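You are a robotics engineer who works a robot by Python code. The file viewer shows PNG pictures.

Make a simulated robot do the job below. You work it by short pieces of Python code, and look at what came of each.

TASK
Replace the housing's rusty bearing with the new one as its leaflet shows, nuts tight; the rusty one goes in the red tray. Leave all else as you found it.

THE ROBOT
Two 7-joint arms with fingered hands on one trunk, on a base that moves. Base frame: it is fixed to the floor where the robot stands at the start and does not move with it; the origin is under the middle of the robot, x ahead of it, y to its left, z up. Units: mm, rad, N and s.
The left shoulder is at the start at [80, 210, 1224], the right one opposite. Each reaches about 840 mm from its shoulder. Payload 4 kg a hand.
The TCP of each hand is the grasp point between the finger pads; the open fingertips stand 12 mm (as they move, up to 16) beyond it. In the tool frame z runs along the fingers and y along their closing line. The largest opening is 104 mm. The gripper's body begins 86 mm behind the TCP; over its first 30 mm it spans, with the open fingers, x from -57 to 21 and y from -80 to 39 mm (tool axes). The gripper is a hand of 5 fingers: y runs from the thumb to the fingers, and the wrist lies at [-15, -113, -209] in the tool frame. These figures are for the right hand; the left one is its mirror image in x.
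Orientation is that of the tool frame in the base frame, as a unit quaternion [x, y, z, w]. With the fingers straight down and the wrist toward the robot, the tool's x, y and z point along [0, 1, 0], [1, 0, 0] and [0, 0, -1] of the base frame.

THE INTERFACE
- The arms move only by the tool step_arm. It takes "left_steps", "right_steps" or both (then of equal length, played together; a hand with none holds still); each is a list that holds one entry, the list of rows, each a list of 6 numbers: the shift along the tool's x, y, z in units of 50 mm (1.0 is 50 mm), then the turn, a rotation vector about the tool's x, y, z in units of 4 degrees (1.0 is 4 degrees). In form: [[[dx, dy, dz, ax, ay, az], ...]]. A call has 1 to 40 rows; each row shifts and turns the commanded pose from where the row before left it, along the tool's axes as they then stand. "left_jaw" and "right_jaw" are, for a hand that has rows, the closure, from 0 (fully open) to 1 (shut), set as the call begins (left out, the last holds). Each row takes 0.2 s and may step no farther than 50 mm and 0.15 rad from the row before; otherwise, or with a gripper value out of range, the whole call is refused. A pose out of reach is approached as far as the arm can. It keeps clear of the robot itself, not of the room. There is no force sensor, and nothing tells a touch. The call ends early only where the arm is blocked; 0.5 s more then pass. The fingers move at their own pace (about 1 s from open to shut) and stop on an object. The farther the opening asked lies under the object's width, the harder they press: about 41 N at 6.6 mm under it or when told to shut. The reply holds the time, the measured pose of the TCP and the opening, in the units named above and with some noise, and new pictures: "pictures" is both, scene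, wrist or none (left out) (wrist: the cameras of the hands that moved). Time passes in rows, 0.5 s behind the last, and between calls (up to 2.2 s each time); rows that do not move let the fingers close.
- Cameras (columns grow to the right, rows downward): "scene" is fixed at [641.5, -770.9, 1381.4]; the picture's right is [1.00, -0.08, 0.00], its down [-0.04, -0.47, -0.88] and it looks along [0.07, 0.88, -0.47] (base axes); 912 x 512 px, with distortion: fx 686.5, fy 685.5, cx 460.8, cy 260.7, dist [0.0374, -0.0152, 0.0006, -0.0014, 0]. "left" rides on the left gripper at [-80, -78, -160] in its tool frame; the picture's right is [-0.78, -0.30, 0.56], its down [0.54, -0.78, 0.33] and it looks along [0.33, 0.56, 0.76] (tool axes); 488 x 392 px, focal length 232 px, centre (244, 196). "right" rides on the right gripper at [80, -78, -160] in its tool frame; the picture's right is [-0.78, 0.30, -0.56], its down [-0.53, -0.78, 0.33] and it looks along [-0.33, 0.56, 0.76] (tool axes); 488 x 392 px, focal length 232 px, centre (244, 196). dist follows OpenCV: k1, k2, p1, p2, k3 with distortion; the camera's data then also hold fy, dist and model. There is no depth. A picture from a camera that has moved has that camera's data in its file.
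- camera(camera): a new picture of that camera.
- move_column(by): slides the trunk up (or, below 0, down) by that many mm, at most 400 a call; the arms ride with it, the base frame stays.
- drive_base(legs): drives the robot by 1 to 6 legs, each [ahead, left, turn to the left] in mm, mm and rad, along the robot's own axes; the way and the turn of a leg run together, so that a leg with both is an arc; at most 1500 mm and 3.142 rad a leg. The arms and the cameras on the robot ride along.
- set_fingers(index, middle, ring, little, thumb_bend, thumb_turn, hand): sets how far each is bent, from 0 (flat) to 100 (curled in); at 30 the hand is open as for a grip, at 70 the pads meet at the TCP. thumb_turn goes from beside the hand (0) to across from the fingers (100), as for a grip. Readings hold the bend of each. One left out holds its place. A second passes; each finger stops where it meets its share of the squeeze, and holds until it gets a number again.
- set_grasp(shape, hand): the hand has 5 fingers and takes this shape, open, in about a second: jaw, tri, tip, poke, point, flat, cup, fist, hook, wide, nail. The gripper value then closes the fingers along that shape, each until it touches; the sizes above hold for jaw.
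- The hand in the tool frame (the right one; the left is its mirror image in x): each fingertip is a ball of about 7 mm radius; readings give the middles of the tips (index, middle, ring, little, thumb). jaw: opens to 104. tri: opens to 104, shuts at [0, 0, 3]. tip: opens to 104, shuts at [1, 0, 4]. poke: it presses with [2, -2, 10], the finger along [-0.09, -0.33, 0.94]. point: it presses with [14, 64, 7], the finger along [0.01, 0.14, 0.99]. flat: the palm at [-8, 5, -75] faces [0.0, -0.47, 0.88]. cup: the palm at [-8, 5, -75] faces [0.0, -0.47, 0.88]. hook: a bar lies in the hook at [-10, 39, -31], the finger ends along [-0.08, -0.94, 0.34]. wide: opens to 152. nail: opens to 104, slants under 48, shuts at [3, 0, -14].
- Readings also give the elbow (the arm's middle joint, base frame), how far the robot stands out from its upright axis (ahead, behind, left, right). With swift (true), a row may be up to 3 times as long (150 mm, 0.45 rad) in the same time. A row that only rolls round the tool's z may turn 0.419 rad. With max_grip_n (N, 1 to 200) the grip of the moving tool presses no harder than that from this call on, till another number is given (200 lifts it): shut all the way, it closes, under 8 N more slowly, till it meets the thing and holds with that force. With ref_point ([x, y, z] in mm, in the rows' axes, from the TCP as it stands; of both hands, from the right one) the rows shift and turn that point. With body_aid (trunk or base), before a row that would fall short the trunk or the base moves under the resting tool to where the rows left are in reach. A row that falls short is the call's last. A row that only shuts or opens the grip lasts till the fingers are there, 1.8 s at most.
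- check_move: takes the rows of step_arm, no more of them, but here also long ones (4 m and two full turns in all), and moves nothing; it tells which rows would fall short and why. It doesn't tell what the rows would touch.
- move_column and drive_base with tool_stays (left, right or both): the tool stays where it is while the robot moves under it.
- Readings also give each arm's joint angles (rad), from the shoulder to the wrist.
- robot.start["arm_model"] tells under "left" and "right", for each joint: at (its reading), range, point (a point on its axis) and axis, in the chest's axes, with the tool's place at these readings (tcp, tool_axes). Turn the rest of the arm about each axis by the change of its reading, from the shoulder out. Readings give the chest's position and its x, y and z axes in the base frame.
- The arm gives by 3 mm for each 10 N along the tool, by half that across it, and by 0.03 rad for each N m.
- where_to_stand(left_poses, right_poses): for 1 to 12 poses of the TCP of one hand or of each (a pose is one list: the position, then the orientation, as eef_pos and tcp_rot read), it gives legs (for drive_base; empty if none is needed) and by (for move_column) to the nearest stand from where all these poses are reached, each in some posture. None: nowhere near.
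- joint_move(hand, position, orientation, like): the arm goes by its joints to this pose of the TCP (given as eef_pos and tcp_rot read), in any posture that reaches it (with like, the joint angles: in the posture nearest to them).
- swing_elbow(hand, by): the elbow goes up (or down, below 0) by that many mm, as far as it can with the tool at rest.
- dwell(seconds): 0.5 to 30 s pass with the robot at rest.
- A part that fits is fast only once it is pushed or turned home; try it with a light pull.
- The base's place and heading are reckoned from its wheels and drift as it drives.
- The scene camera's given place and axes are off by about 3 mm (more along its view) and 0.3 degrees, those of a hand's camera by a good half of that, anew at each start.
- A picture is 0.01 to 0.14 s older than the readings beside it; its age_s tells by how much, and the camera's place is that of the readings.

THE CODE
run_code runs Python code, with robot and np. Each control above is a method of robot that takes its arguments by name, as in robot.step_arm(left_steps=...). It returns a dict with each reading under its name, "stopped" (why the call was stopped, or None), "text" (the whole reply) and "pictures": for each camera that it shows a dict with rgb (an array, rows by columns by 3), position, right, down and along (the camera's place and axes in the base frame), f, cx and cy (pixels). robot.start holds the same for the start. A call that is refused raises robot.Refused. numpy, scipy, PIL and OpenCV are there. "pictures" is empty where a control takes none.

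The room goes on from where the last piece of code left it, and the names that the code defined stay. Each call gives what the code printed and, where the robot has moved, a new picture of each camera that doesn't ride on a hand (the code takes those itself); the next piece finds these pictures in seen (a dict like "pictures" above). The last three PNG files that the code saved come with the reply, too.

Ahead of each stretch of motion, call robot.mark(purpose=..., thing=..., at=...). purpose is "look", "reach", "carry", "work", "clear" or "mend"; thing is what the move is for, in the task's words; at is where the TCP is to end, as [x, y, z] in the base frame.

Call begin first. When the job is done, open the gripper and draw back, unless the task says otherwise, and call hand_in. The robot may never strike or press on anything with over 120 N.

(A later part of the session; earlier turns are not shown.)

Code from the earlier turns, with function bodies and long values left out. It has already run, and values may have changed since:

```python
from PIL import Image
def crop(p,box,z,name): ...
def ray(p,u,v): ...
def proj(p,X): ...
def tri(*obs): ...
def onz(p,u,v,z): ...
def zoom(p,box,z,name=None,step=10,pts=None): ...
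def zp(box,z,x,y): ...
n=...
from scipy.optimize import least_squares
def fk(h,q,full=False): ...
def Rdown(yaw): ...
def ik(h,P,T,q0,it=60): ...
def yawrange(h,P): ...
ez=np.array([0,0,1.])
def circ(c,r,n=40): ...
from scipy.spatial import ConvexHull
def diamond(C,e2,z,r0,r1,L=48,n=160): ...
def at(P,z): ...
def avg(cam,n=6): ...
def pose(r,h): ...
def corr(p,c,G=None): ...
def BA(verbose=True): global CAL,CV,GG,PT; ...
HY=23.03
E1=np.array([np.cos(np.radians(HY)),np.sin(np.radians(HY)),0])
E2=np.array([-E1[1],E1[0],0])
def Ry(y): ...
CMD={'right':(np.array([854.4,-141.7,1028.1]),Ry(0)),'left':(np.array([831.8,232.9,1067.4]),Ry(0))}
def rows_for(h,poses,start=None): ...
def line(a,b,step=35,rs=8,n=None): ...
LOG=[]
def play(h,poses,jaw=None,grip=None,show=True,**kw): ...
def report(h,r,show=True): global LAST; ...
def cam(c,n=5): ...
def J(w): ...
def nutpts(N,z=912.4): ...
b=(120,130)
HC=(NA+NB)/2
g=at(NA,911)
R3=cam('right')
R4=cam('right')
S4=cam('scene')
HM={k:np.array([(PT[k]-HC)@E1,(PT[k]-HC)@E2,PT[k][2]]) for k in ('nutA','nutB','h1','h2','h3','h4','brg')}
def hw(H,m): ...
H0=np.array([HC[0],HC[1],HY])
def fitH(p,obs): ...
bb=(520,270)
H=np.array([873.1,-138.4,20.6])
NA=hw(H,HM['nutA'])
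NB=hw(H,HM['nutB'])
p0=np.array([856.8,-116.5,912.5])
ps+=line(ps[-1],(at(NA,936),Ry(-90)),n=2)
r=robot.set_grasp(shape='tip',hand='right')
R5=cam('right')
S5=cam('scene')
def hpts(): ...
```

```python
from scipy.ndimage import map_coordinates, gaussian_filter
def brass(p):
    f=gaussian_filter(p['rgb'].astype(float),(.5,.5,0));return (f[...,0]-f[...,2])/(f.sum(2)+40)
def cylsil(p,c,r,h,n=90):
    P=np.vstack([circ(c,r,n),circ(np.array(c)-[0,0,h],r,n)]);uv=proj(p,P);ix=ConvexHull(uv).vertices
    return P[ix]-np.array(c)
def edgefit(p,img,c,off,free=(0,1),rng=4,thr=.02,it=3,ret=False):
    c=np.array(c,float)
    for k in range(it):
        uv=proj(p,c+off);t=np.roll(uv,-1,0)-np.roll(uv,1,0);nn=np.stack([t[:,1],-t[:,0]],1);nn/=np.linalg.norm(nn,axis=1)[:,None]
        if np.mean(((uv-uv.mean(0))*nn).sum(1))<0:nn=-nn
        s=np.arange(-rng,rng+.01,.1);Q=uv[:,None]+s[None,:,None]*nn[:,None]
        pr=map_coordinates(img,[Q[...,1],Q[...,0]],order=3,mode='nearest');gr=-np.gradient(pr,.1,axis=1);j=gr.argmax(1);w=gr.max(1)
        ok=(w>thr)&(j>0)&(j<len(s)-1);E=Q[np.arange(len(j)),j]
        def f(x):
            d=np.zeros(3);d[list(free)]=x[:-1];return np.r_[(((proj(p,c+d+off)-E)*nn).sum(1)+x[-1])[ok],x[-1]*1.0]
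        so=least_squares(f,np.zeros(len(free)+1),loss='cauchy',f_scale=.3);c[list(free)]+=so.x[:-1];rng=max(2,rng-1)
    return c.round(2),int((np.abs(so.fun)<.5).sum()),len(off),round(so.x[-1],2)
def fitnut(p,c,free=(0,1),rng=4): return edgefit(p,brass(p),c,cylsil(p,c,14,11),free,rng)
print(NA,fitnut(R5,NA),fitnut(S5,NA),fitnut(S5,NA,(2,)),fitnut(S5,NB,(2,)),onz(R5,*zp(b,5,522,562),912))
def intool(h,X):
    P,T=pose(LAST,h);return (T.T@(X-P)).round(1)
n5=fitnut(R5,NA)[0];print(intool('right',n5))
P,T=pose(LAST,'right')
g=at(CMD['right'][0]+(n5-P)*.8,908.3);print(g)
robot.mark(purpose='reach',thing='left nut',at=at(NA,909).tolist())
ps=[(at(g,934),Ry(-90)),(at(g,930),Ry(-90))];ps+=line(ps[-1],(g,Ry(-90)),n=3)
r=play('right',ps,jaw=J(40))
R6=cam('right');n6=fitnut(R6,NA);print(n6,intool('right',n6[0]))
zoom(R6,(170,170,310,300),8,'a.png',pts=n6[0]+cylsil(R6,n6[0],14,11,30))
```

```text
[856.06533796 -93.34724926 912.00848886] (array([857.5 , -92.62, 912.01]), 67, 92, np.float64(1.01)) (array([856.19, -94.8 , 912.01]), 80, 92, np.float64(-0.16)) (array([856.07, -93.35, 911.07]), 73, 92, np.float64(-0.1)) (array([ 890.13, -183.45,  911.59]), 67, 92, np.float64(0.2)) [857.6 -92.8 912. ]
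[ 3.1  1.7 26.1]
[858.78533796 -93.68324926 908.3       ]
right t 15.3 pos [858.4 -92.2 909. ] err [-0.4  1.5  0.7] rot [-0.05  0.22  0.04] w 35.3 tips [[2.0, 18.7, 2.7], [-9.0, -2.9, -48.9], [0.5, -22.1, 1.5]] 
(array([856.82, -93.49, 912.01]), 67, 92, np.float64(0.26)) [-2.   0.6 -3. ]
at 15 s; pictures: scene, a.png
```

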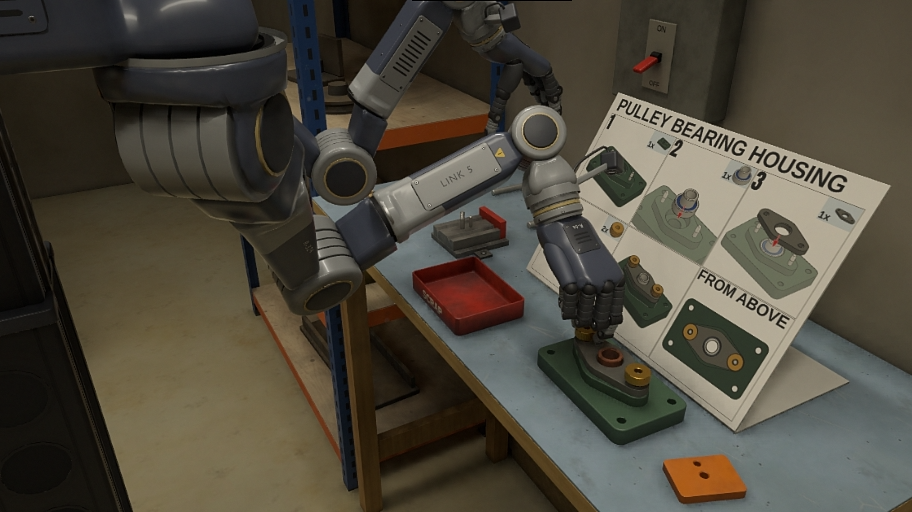

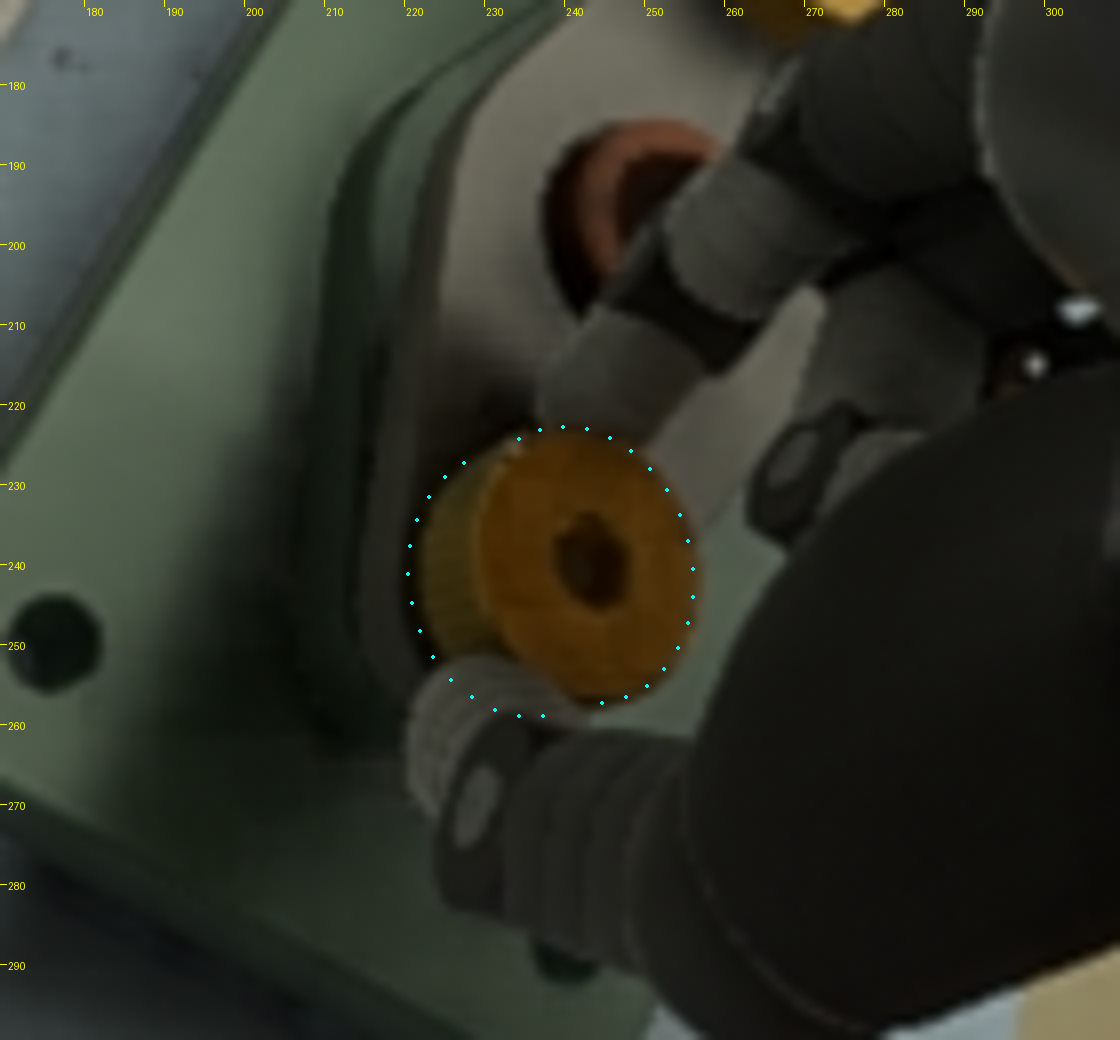

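```python
def topsil(p,c,r,h,n=90):
    o=cylsil(p,c,r,h,n);return o
def fitnut(p,c,free=(0,1),rng=4,r=14):
    f=gaussian_filter(p['rgb'].astype(float),(.4,.4,0));img=(f[...,0]-f[...,2])/(f.sum(2)+250)*2
    return edgefit(p,img,c,cylsil(p,c,r,10.5),free,rng)
def ball(p,c,r=7,n=20):
    d=c-p['position'];d/=np.linalg.norm(d);u=np.cross(d,ez);u/=np.linalg.norm(u);v=np.cross(d,u);t=np.linspace(0,2*np.pi,n,endpoint=False)
    return c+r*(np.outer(np.cos(t),u)+np.outer(np.sin(t),v))
def tips(h,r=None,ix=(0,4)):
    r=r or LAST;P,T=pose(r,h);return [P+T@np.array(r[h+'_fingertips'][i]) for i in ix]
n6=fitnut(R6,NA);print(n6,intool('right',n6[0]),intool('right',onz(R6,*zp((170,170),8,593,560),912)))
print(LAST['right_bend'],LAST['right_grip_width'])
S6=cam('scene')
R6b=dict(R6);R6b['rgb']=(255*(R6['rgb']/255.)**.6).astype(np.uint8)
zoom(R6b,(200,190,290,280),12,'a.png',pts=np.vstack([n6[0]+cylsil(R6,n6[0],14,10.5,30)]+[ball(R6,t) for t in tips('right')]))
zoom(S6,(560,290,640,370),14,'b.png',pts=np.vstack([ball(S6,t) for t in tips('right')]))
```

```text
(array([856.46, -93.68, 912.01]), 67, 92, np.float64(0.02)) [-2.4  0.6 -3. ] [-3.1  1.4 -3. ]
[61.0, 94.0, 96.0, 97.0, 57.0, 100.0] 35.3
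at 15 s; pictures: a.png, b.png
```

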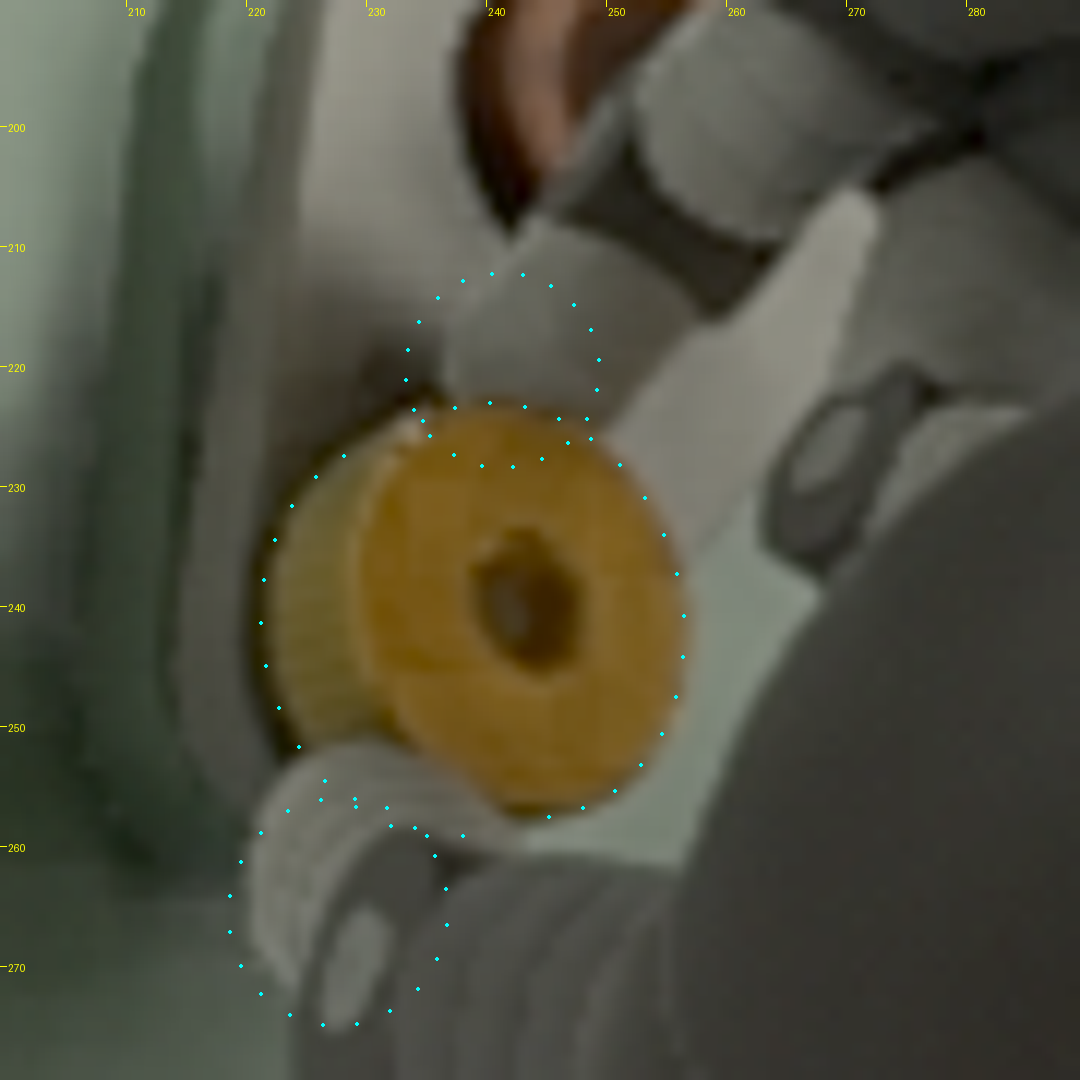

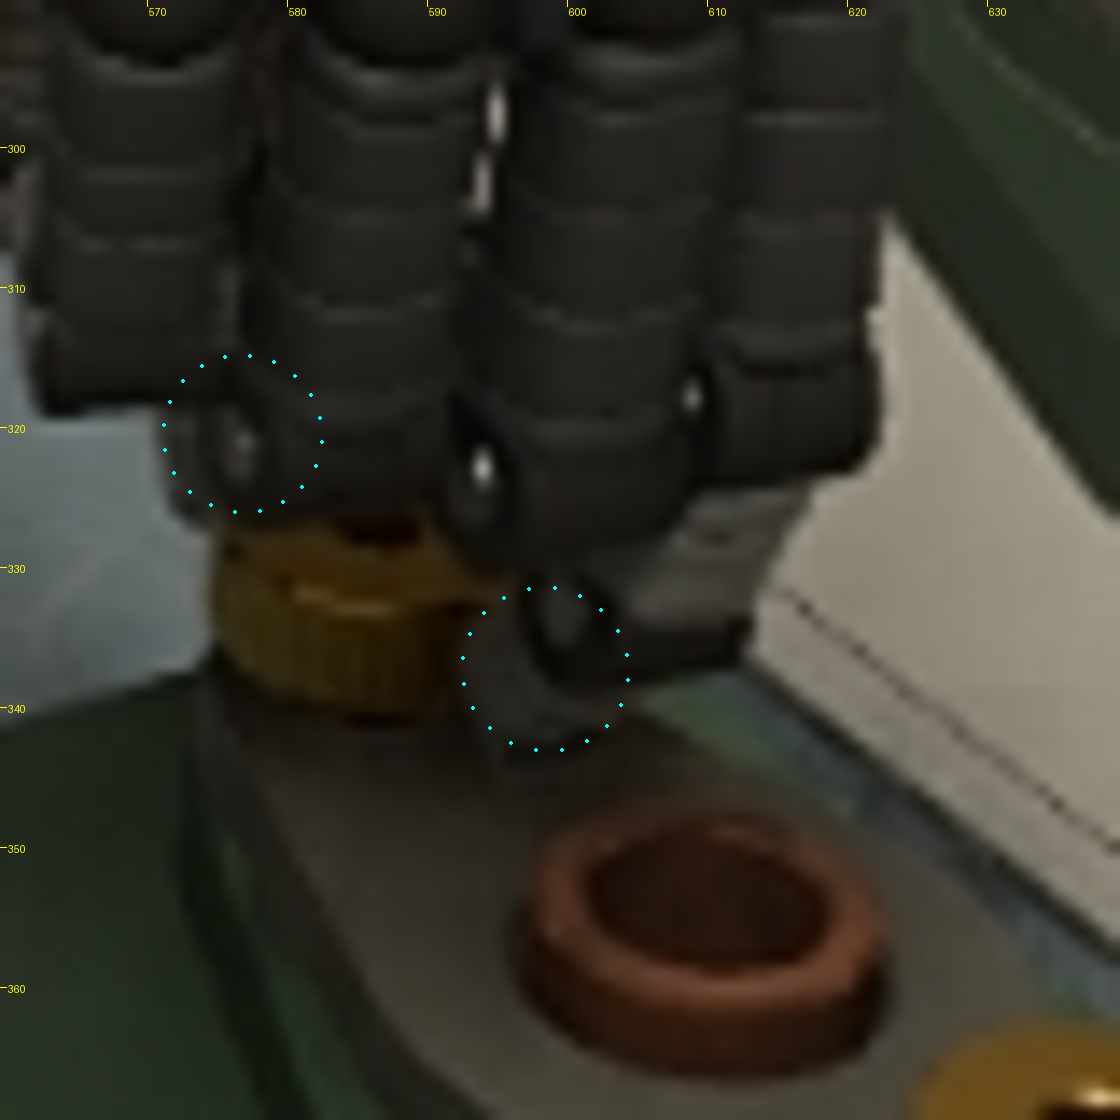

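```python
P,T=CMD['right'];g=P+T@[-2.2,0,0]
robot.mark(purpose='work',thing='left nut',at=g.tolist())
r=play('right',[(g,T)],show=False)
r=play('right',[(g,T)],jaw=1,grip=20)
R7=cam('right');n7=fitnut(R7,NA);print(n7,intool('right',n7[0]),r['right_bend'])
def bright(p,g=.6):
    q=dict(p);q['rgb']=(255*(p['rgb']/255.)**g).astype(np.uint8);return q
zoom(bright(R7),(200,190,290,280),12,'a.png',pts=np.vstack([n7[0]+cylsil(R7,n7[0],14,10.5,30)]+[ball(R7,t) for t in tips('right')]))
```

```text
right t 17.6 pos [854.6 -93.3 909.4] err [-2.2  1.2  1.1] rot [-0.07  0.34  0.04] w 24.7 tips [[8.9, 14.4, 3.9], [-8.6, -2.5, -51.8], [-3.1, -17.8, 1.8]] 
(array([857.49, -94.21, 912.01]), 71, 92, np.float64(0.06)) [ 2.3  2.  -2.6] [64.0, 96.0, 98.0, 99.0, 62.0, 100.0]
at 18 s; pictures: scene, a.png
```

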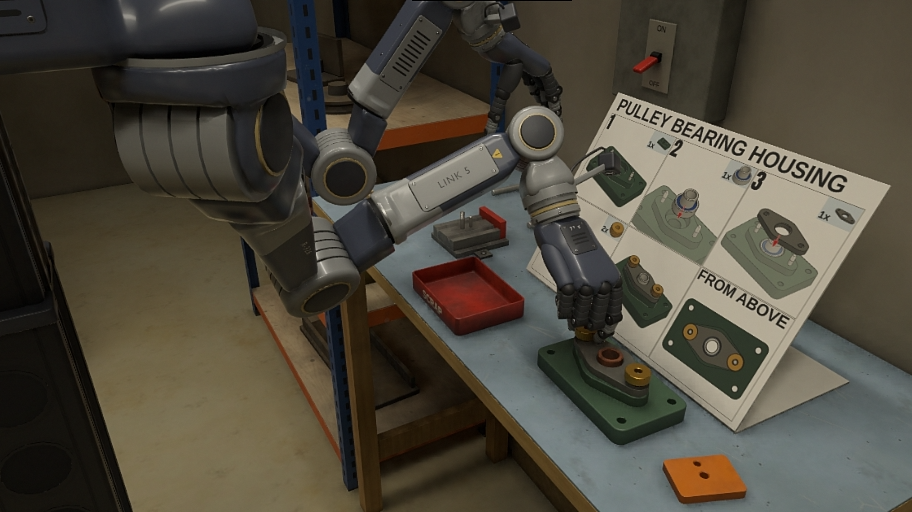

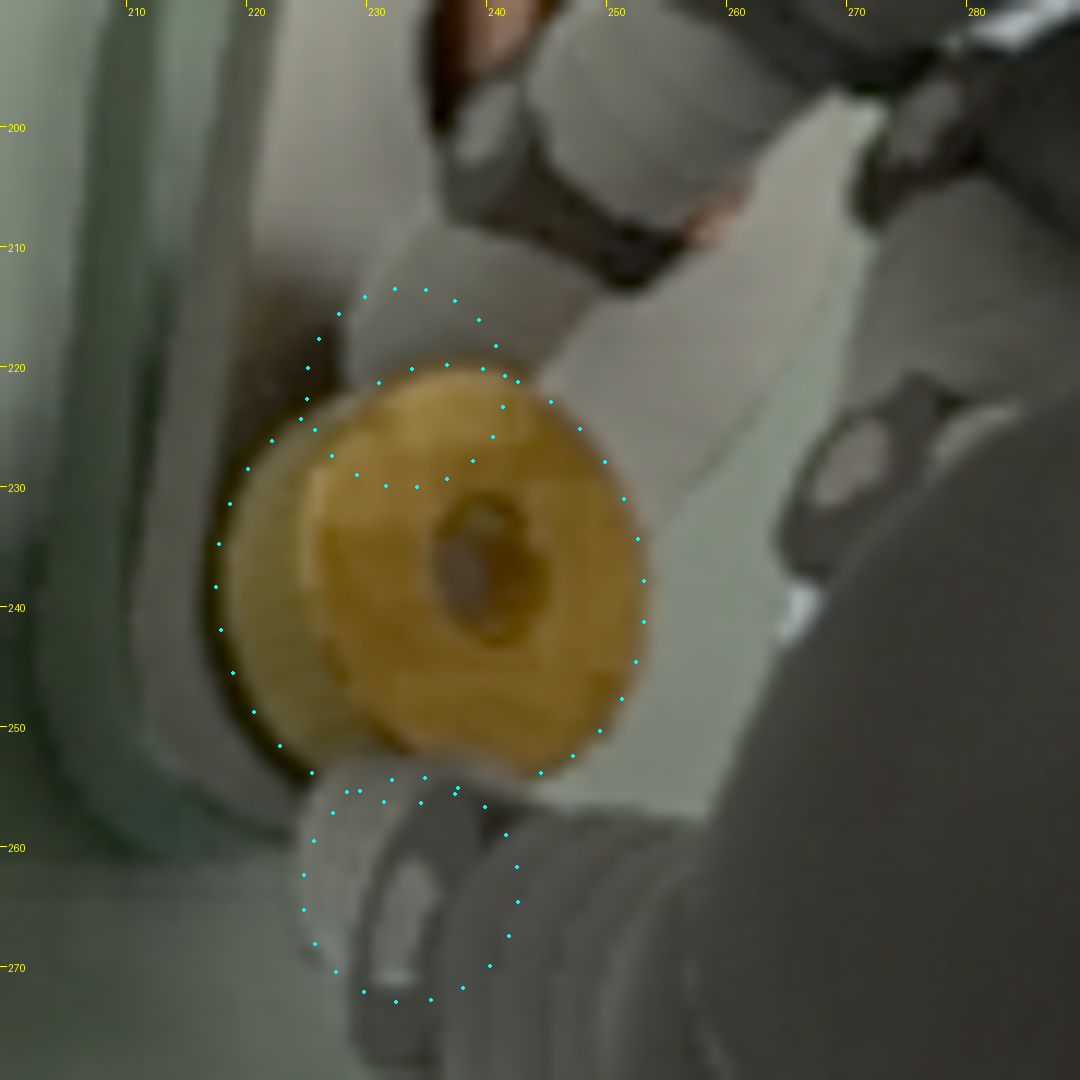

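```python
g=CMD['right'][0].copy()
r=play('right',line(CMD['right'],(g+[0,0,.3],Ry(-54)),rs=7.3))
def look(N,name='a.png'):
    global Rk,Sk
    Rk=cam('right',3);Sk=cam('scene',3);n=fitnut(Rk,N);print('nut',n,intool('right',n[0]),'scene z',fitnut(Sk,N,(2,)),LAST['right_bend'])
    a=zoom(bright(Rk),(170,170,310,300),6,pts=np.vstack([n[0]+cylsil(Rk,n[0],14,10.5,30)]+[ball(Rk,t) for t in tips('right')]))
    c=zoom(bright(Sk,.8),(535,295,695,445),5,pts=hpts())
    im=Image.new('RGB',(a.width+c.width,max(a.height,c.height)));im.paste(a,(0,0));im.paste(c,(a.width,0));im.save(name)
look(NA)
```

```text
right t 19.2 pos [854.4 -95.4 908.3] err [-2.4 -0.9 -0.3] rot [-0.21  0.14 -0.21] w 20.5 tips [[0.3, 17.5, 3.7], [-8.6, -2.0, -58.9], [7.4, -18.8, 3.3]] 
nut (array([857.25, -93.21, 912.01]), 57, 92, np.float64(-0.24)) [ 3.3  1.3 -3.7] scene z (array([856.07, -93.35, 910.75]), 39, 92, np.float64(-0.39)) [62.0, 100.0, 100.0, 100.0, 62.0, 97.0]
at 19 s; pictures: scene, a.png
```

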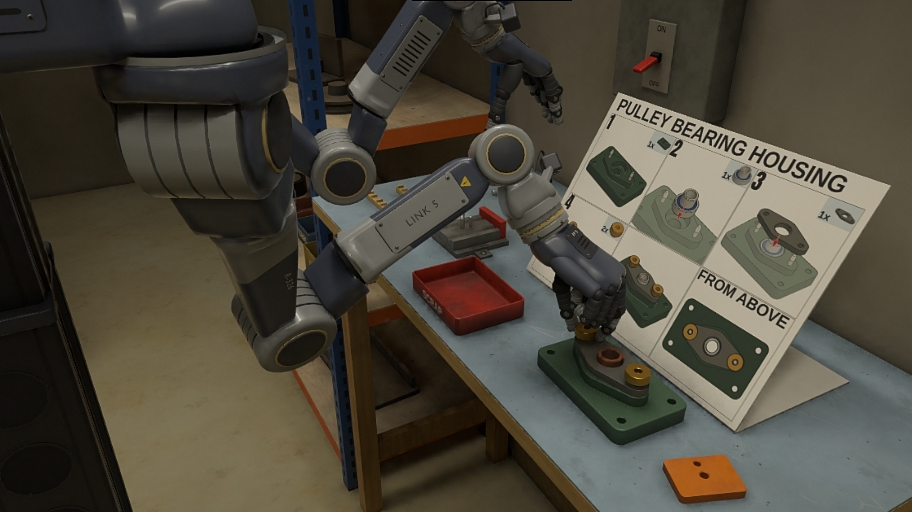

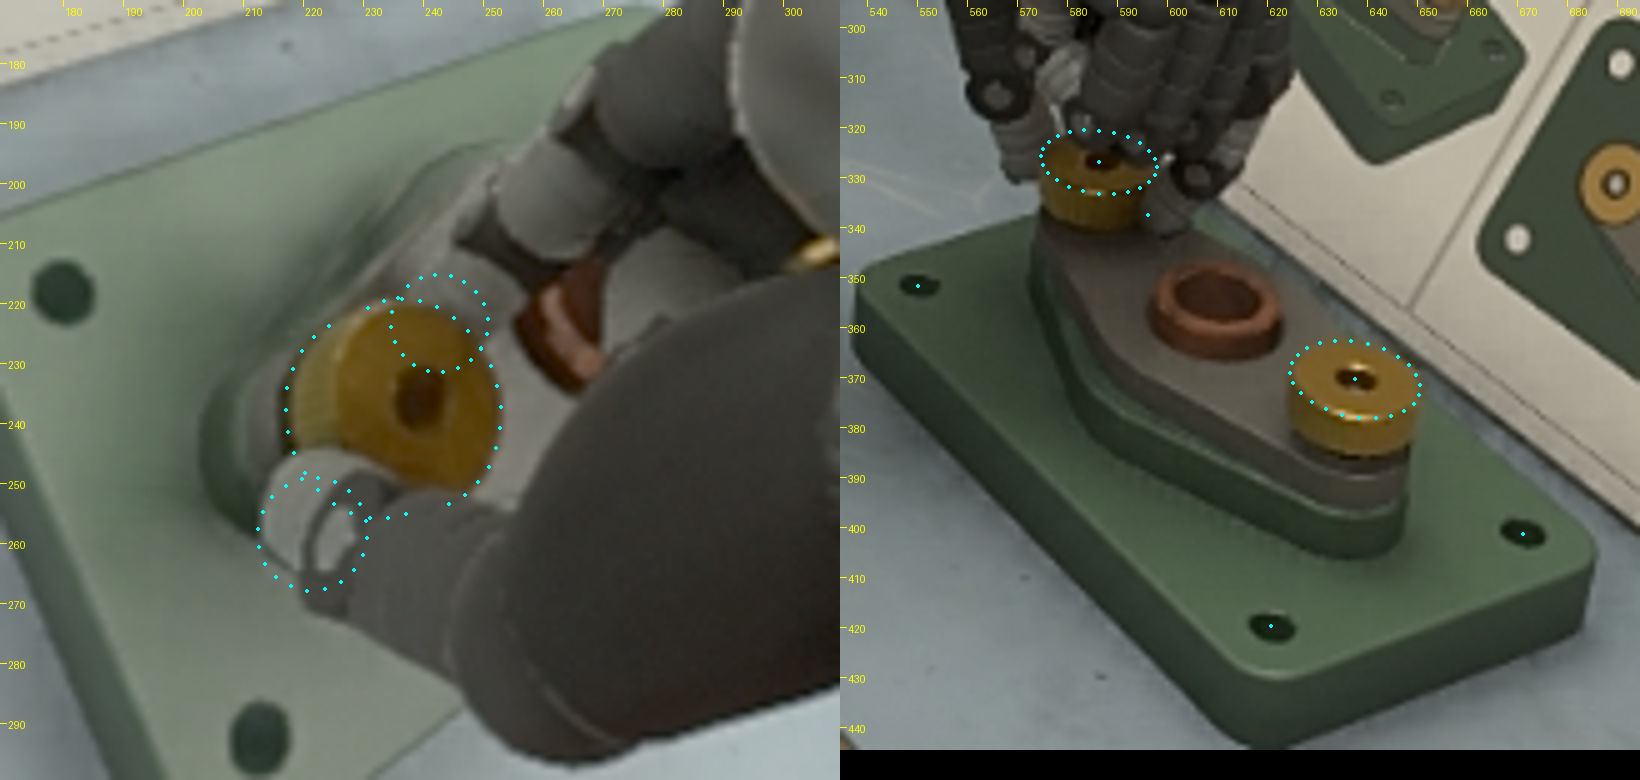

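```python
r=play('right',line(CMD['right'],(g+[0,0,.5],Ry(-30)),rs=8))
look(NA)
```

```text
right t 20.5 pos [856.  -93.2 910.7] err [-0.8  1.3  1.9] rot [ 0.08 -0.09 -0.16] w 21.2 tips [[1.4, 16.9, 3.4], [-8.6, -2.0, -58.9], [1.8, -17.3, 3.5]] 
nut (array([856.76, -92.11, 912.01]), 72, 92, np.float64(-0.11)) [ 1.2  0.6 -1.3] scene z (array([856.07, -93.35, 911.41]), 75, 92, np.float64(0.02)) [62.0, 100.0, 100.0, 100.0, 61.0, 100.0]
at 20 s; pictures: scene, a.png
```

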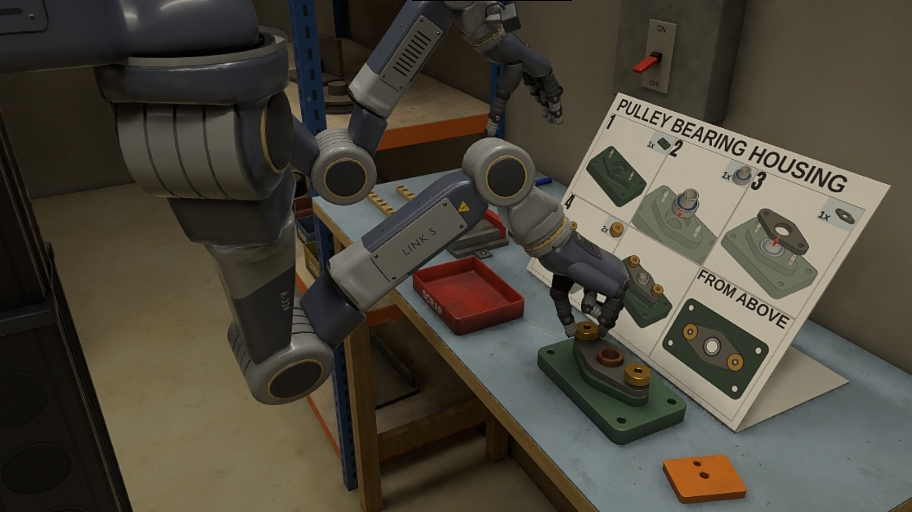

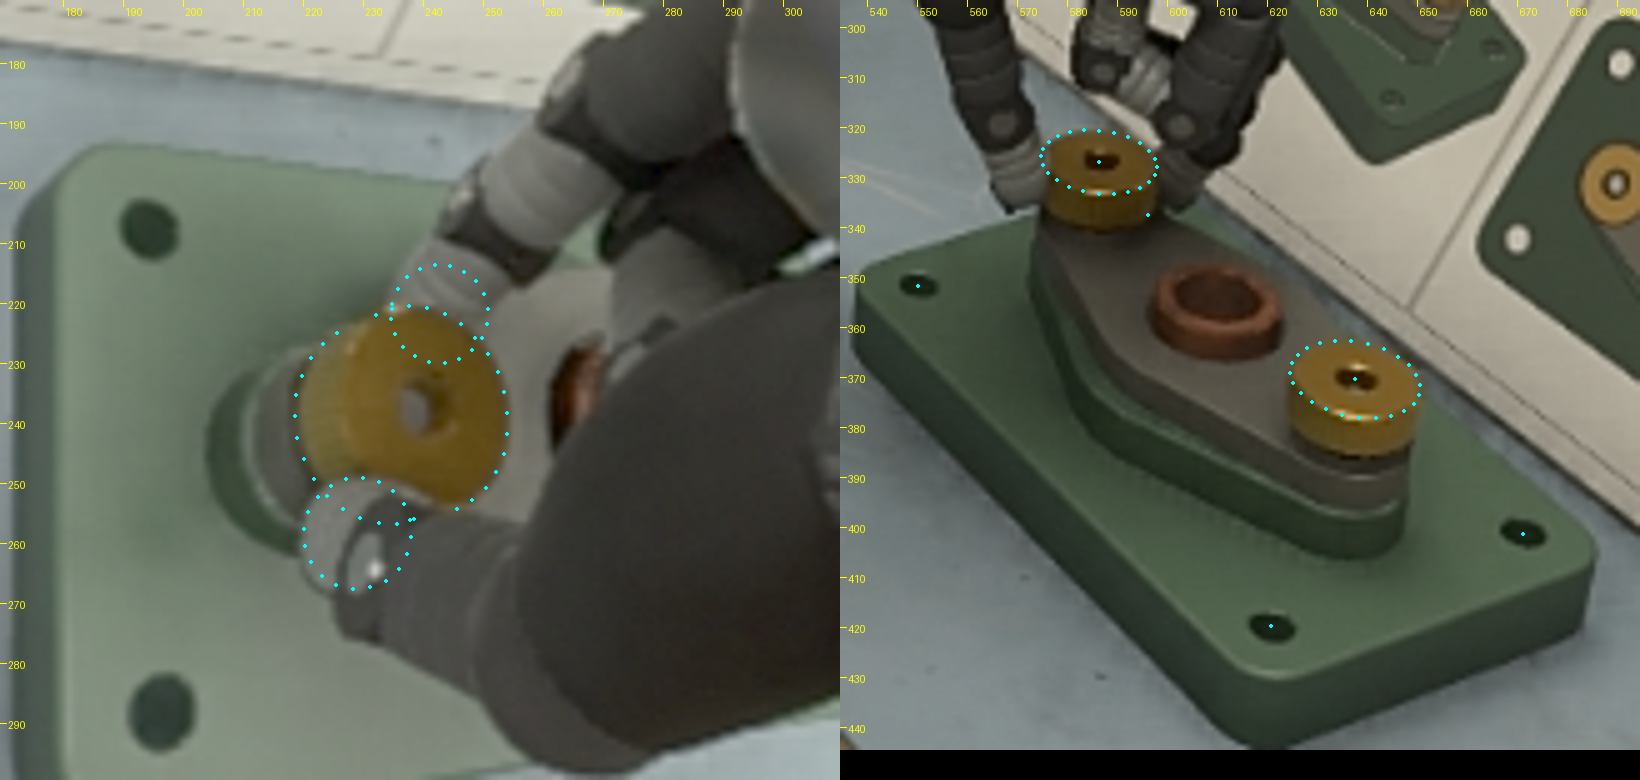

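```python
def roll(h,P,y0,y1,dz=0,rs=15):
    n=int(np.ceil(abs(y1-y0)/rs));p=CMD[h][0] if P is None else np.array(P)
    return [(p+[0,0,dz*k/n],Ry(y0+(y1-y0)*k/n)) for k in range(1,n+1)]
r=play('right',roll('right',None,-30,90))
look(NA)
print(r['right_joint angles'],r['right_elbow'],r.get("right joints allow a turn about the tool's z of"))
```

```text
right t 22.8 pos [858.6 -94.3 909. ] err [1.8 0.2 0.2] rot [ 0.    0.   -0.19] w 21.8 tips [[2.0, 18.1, 3.9], [-8.6, -2.0, -58.9], [2.0, -17.3, 2.3]] 
nut (array([855.66, -94.31, 912.01]), 60, 92, np.float64(-0.3)) [ 2.7  1.1 -3. ] scene z (array([856.07, -93.35, 911.97]), 50, 92, np.float64(0.0)) [61.0, 100.0, 100.0, 100.0, 62.0, 100.0]
[0.387, 0.639, -0.216, 1.398, 0.86, -2.011, -1.398] [661.2, -260.5, 970.1] [5.061, -2.094]
at 23 s; pictures: scene, a.png
```

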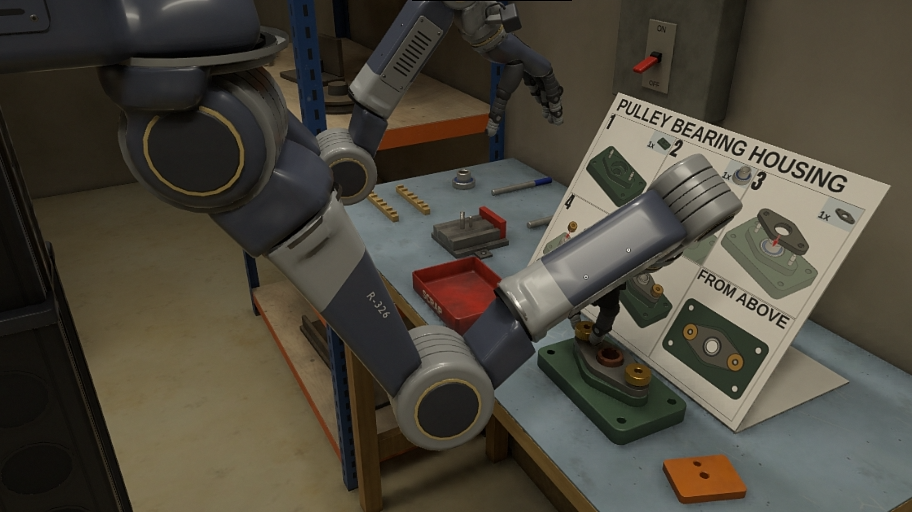

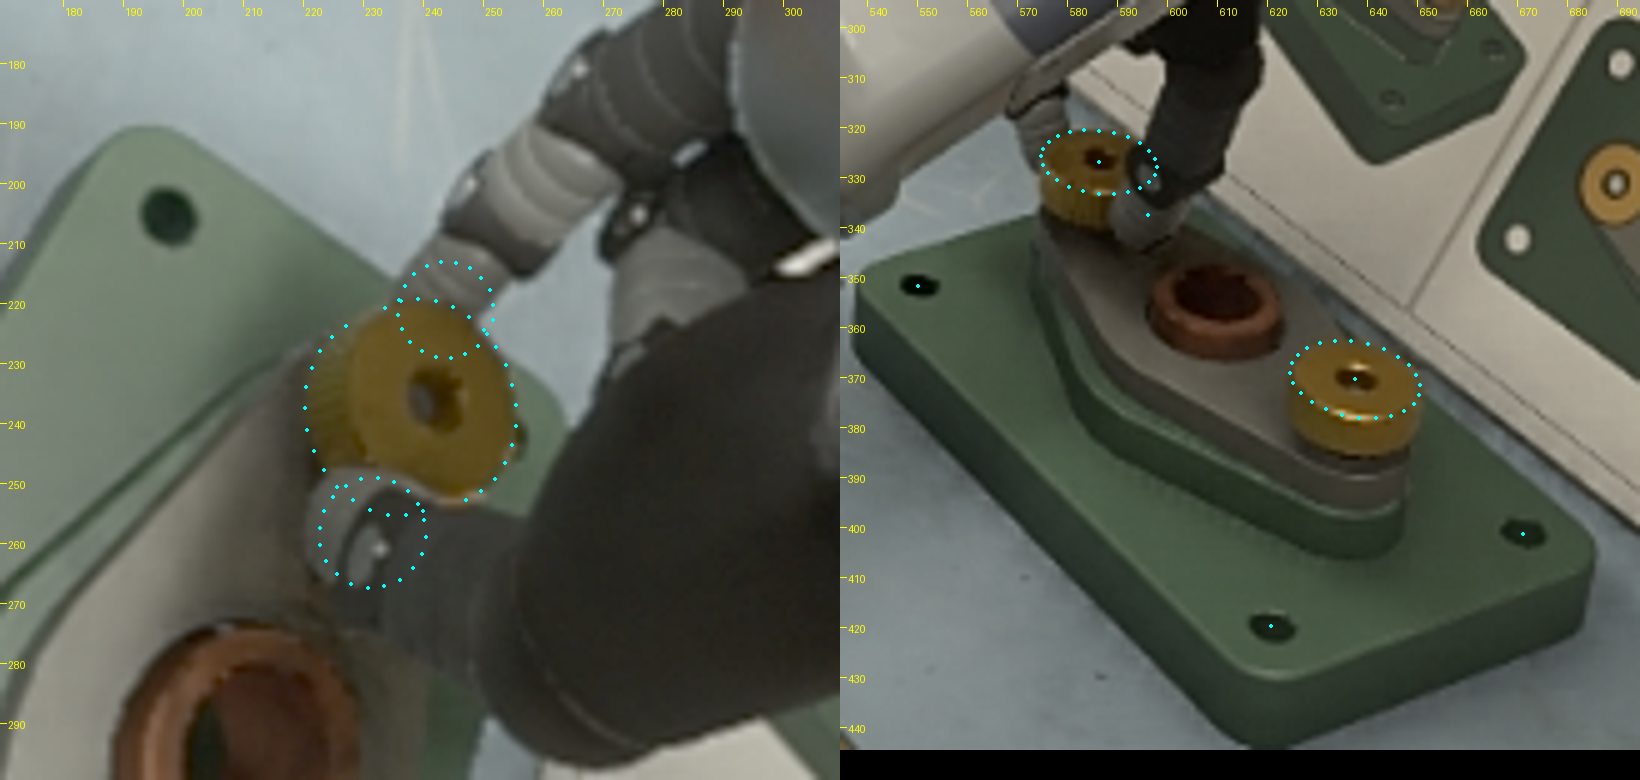

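```python
OFF=np.array([1.5,.5,0])
def npose(ax,z,y): T=Ry(y);return (at(ax,z)-T@OFF,T)
def arc(ax,z0,z1,y0,y1,rs=16,hump=0):
    n=int(np.ceil(abs(y1-y0)/rs-1e-6))
    return [npose(ax,z0+(z1-z0)*k/n+hump*min(1,k/1.5,(n-k)/1.5),y0+(y1-y0)*k/n) for k in range(1,n+1)]
AXA=np.array([856.8,-94.2,0])
def nutz(N,z):
    global Sk
    Sk=cam('scene',4);return fitnut(Sk,at(N,z),(2,),rng=3)
r=play('right',[CMD['right']]+arc(AXA,909,909.3,90,-115,rs=23,hump=4),jaw=J(50))
Rk=cam('right',3);n=fitnut(Rk,at(NA,912.8));print(n,intool('right',n[0]),r['right_elbow'],r['right_joint angles'])
look(at(NA,912.8))
```

```text
Traceback (most recent call last):
  File "code24", line 11, in <module>
    r=play('right',[CMD['right']]+arc(AXA,909,909.3,90,-115,rs=23,hump=4),jaw=J(50))
  File "code12", line 7, in play
    r=robot.step_arm(**a,**kw);CMD[h]=(np.array(poses[-1][0],float),poses[-1][1])
Refused: row 2 steps farther than a row can; nothing moved
at 23 s; pictures: scene
```

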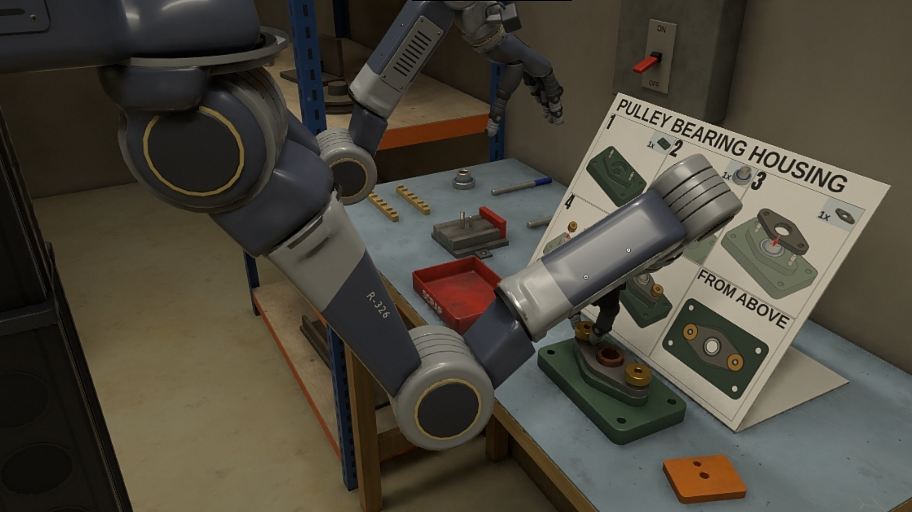

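```python
def rolls(P,y0,y1,rs):
    n=int(np.ceil(abs(y1-y0)/rs-1e-6));return [(np.array(P,float),Ry(y0+(y1-y0)*k/n)) for k in range(1,n+1)]
def swing(ax,z,y0,y1,hump=4):
    sg=np.sign(y1-y0);P=at(ax,z+hump)
    return [(P,Ry(y0+sg*8))]+rolls(P,y0+sg*8,y1-sg*8,23.5)+[(at(ax,z)-Ry(y1)@OFF*.6,Ry(y1))]
_rf=rows_for
def rows_for(h,poses,start=None):
    return [[0.0 if abs(x)<1e-7 else x for x in row] for row in _rf(h,poses,start)]
r=play('right',[CMD['right']]+swing(AXA,909,90,-115),jaw=J(50))
print(r['right_elbow'],r['right_joint angles'])
look(at(NA,912.8))
```

```text
right t 27.0 pos [855.5 -92.8 911. ] err [-0.4  1.1  2. ] rot [-0.34  0.12 -0.09] w 49.7 tips [[-0.3, 31.4, 3.8], [-7.6, -2.9, -48.1], [-0.2, -32.8, 2.2]] 
[571.1, -54.0, 1018.5] [-0.752, 0.852, 0.838, 1.286, -1.309, -2.018, 1.656]
nut (array([857.01, -92.93, 912.8 ]), 69, 92, np.float64(-0.14)) [ 1.5  0.1 -1.8] scene z (array([856.07, -93.35, 911.7 ]), 24, 92, np.float64(-0.26)) [50.0, 93.0, 95.0, 96.0, 51.0, 100.0]
at 27 s; pictures: scene, a.png
```

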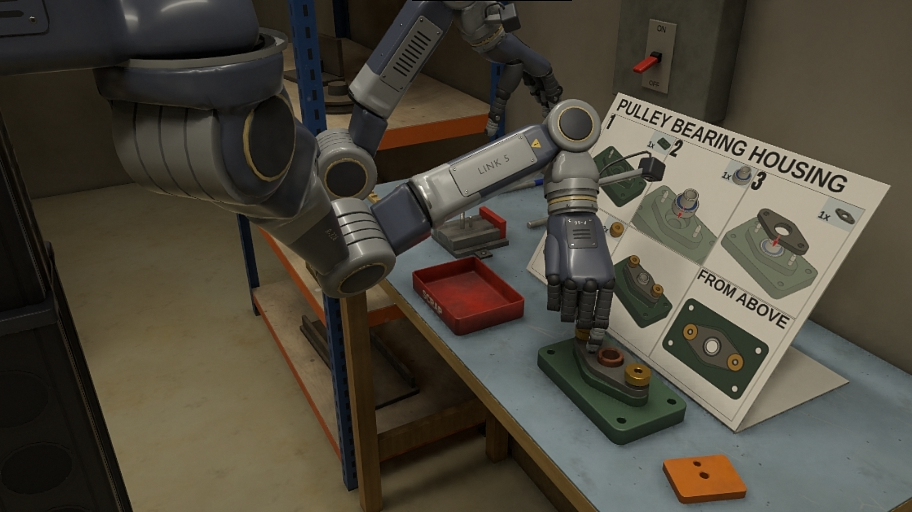

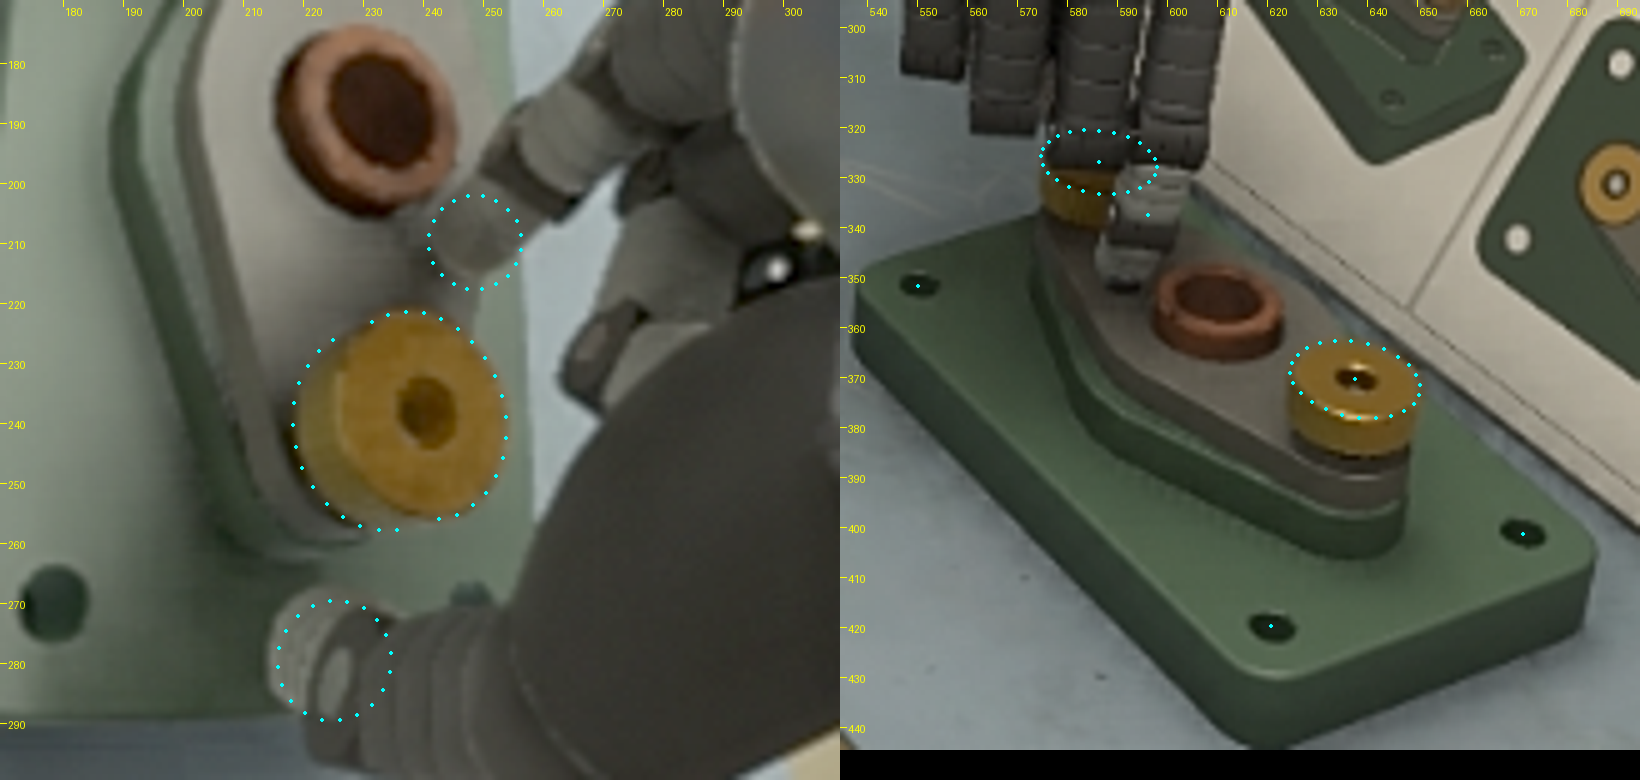

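```python
def turn(ax,z,y0,y1,grip=12,rs=16,dz=0.):
    sg=np.sign(y1-y0);P=at(ax,z+dz)
    return play('right',[CMD['right'],(P,Ry(y0+sg*8))]+rolls(P,y0+sg*8,y1,rs),jaw=1,grip=grip)
r=turn(AXA,909,-115,115,dz=1.5)
look(at(NA,913.5))
```

```text
right t 32.5 pos [854.6 -91.8 911.8] err [-2.2  2.4  1.3] rot [0.57 0.13 0.13] w 19.9 tips [[-0.3, 15.8, 3.8], [-8.5, -2.3, -58.6], [0.1, -20.6, 3.5]] 
nut (array([855.74, -94.78, 913.5 ]), 60, 92, np.float64(-0.63)) [ 1.4 -2.8 -1.7] scene z (array([856.07, -93.35, 913.28]), 23, 92, np.float64(-0.22)) [62.0, 100.0, 100.0, 100.0, 61.0, 100.0]
at 32 s; pictures: scene, a.png
```

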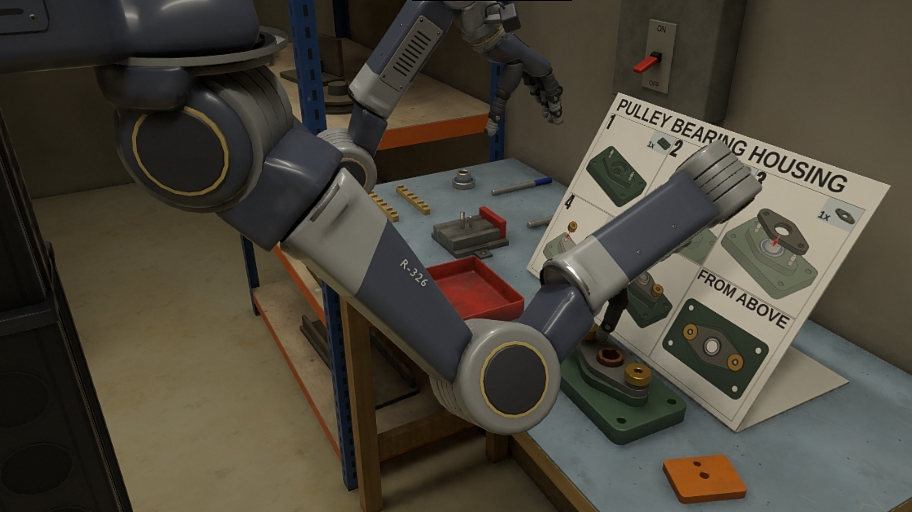

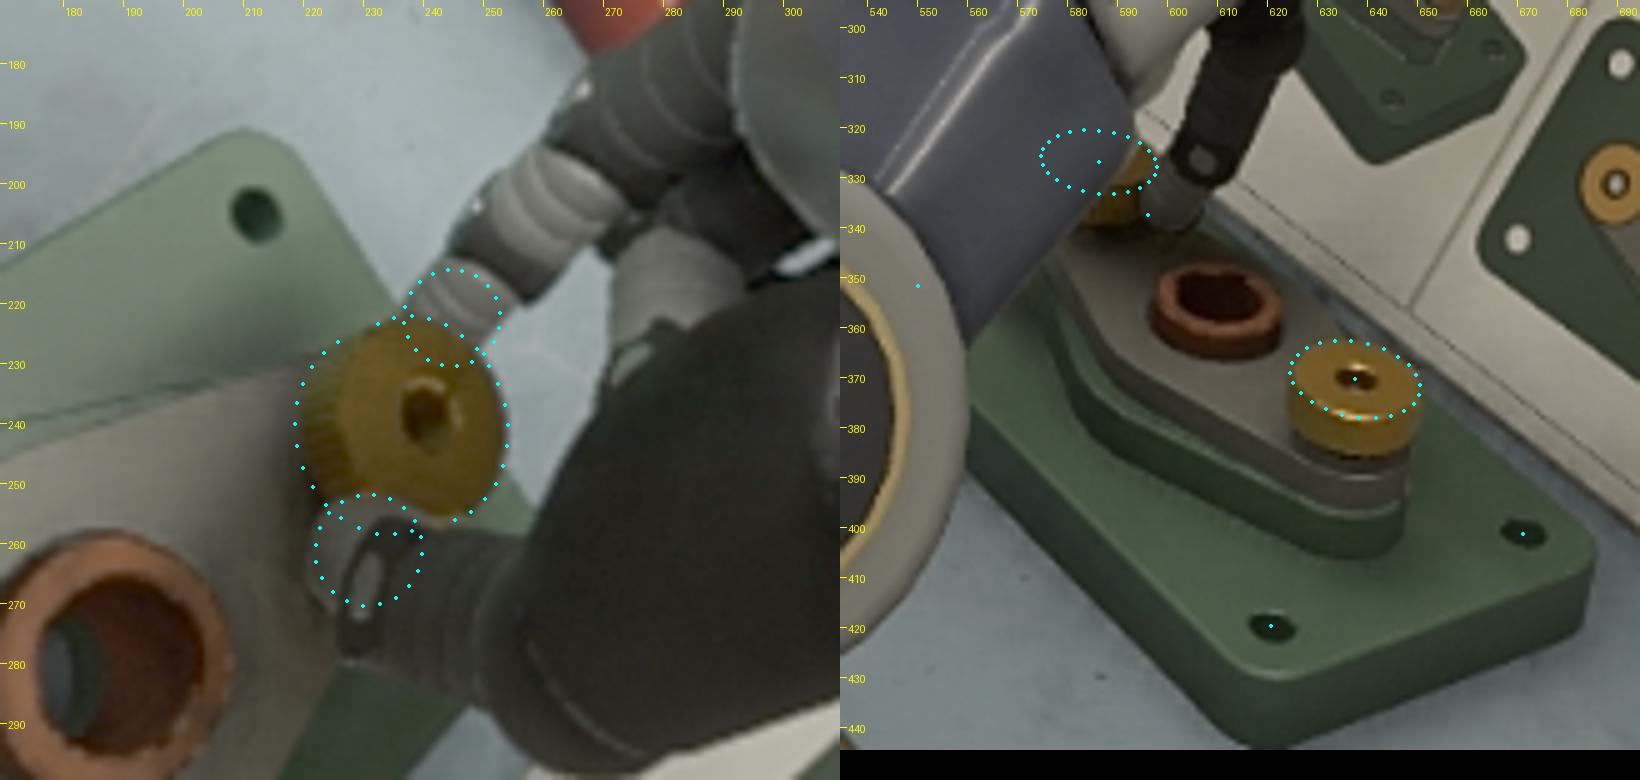

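```python
Rp=Rk
def nutpix(p,c):
    n=fitnut(p,c);return proj(p,n[0])[0].round(1)
u0=nutpix(Rp,at(NA,913.5))
P,T=CMD['right'];r=play('right',[(P+[0,0,3.5],T)])
look(at(NA,913.5));print(u0,nutpix(Rk,at(NA,913.5)),r['right_elbow'])
```

```text
right t 33.0 pos [855.7 -91.2 912.7] err [-1.1  3.  -1.3] rot [0.48 0.34 0.13] w 19.5 tips [[-0.3, 15.8, 3.8], [-8.5, -2.3, -58.6], [-0.6, -19.8, 3.3]] 
nut (array([856.19, -94.18, 913.5 ]), 57, 92, np.float64(-0.62)) [ 1.9 -2.3 -0.8] scene z (array([856.07, -93.35, 913.42]), 23, 92, np.float64(-0.15)) [62.0, 100.0, 100.0, 100.0, 61.0, 100.0]
[240.2 239.1] [239.7 239.5] [709.2, -305.5, 1011.1]
at 33 s; pictures: scene, a.png
```

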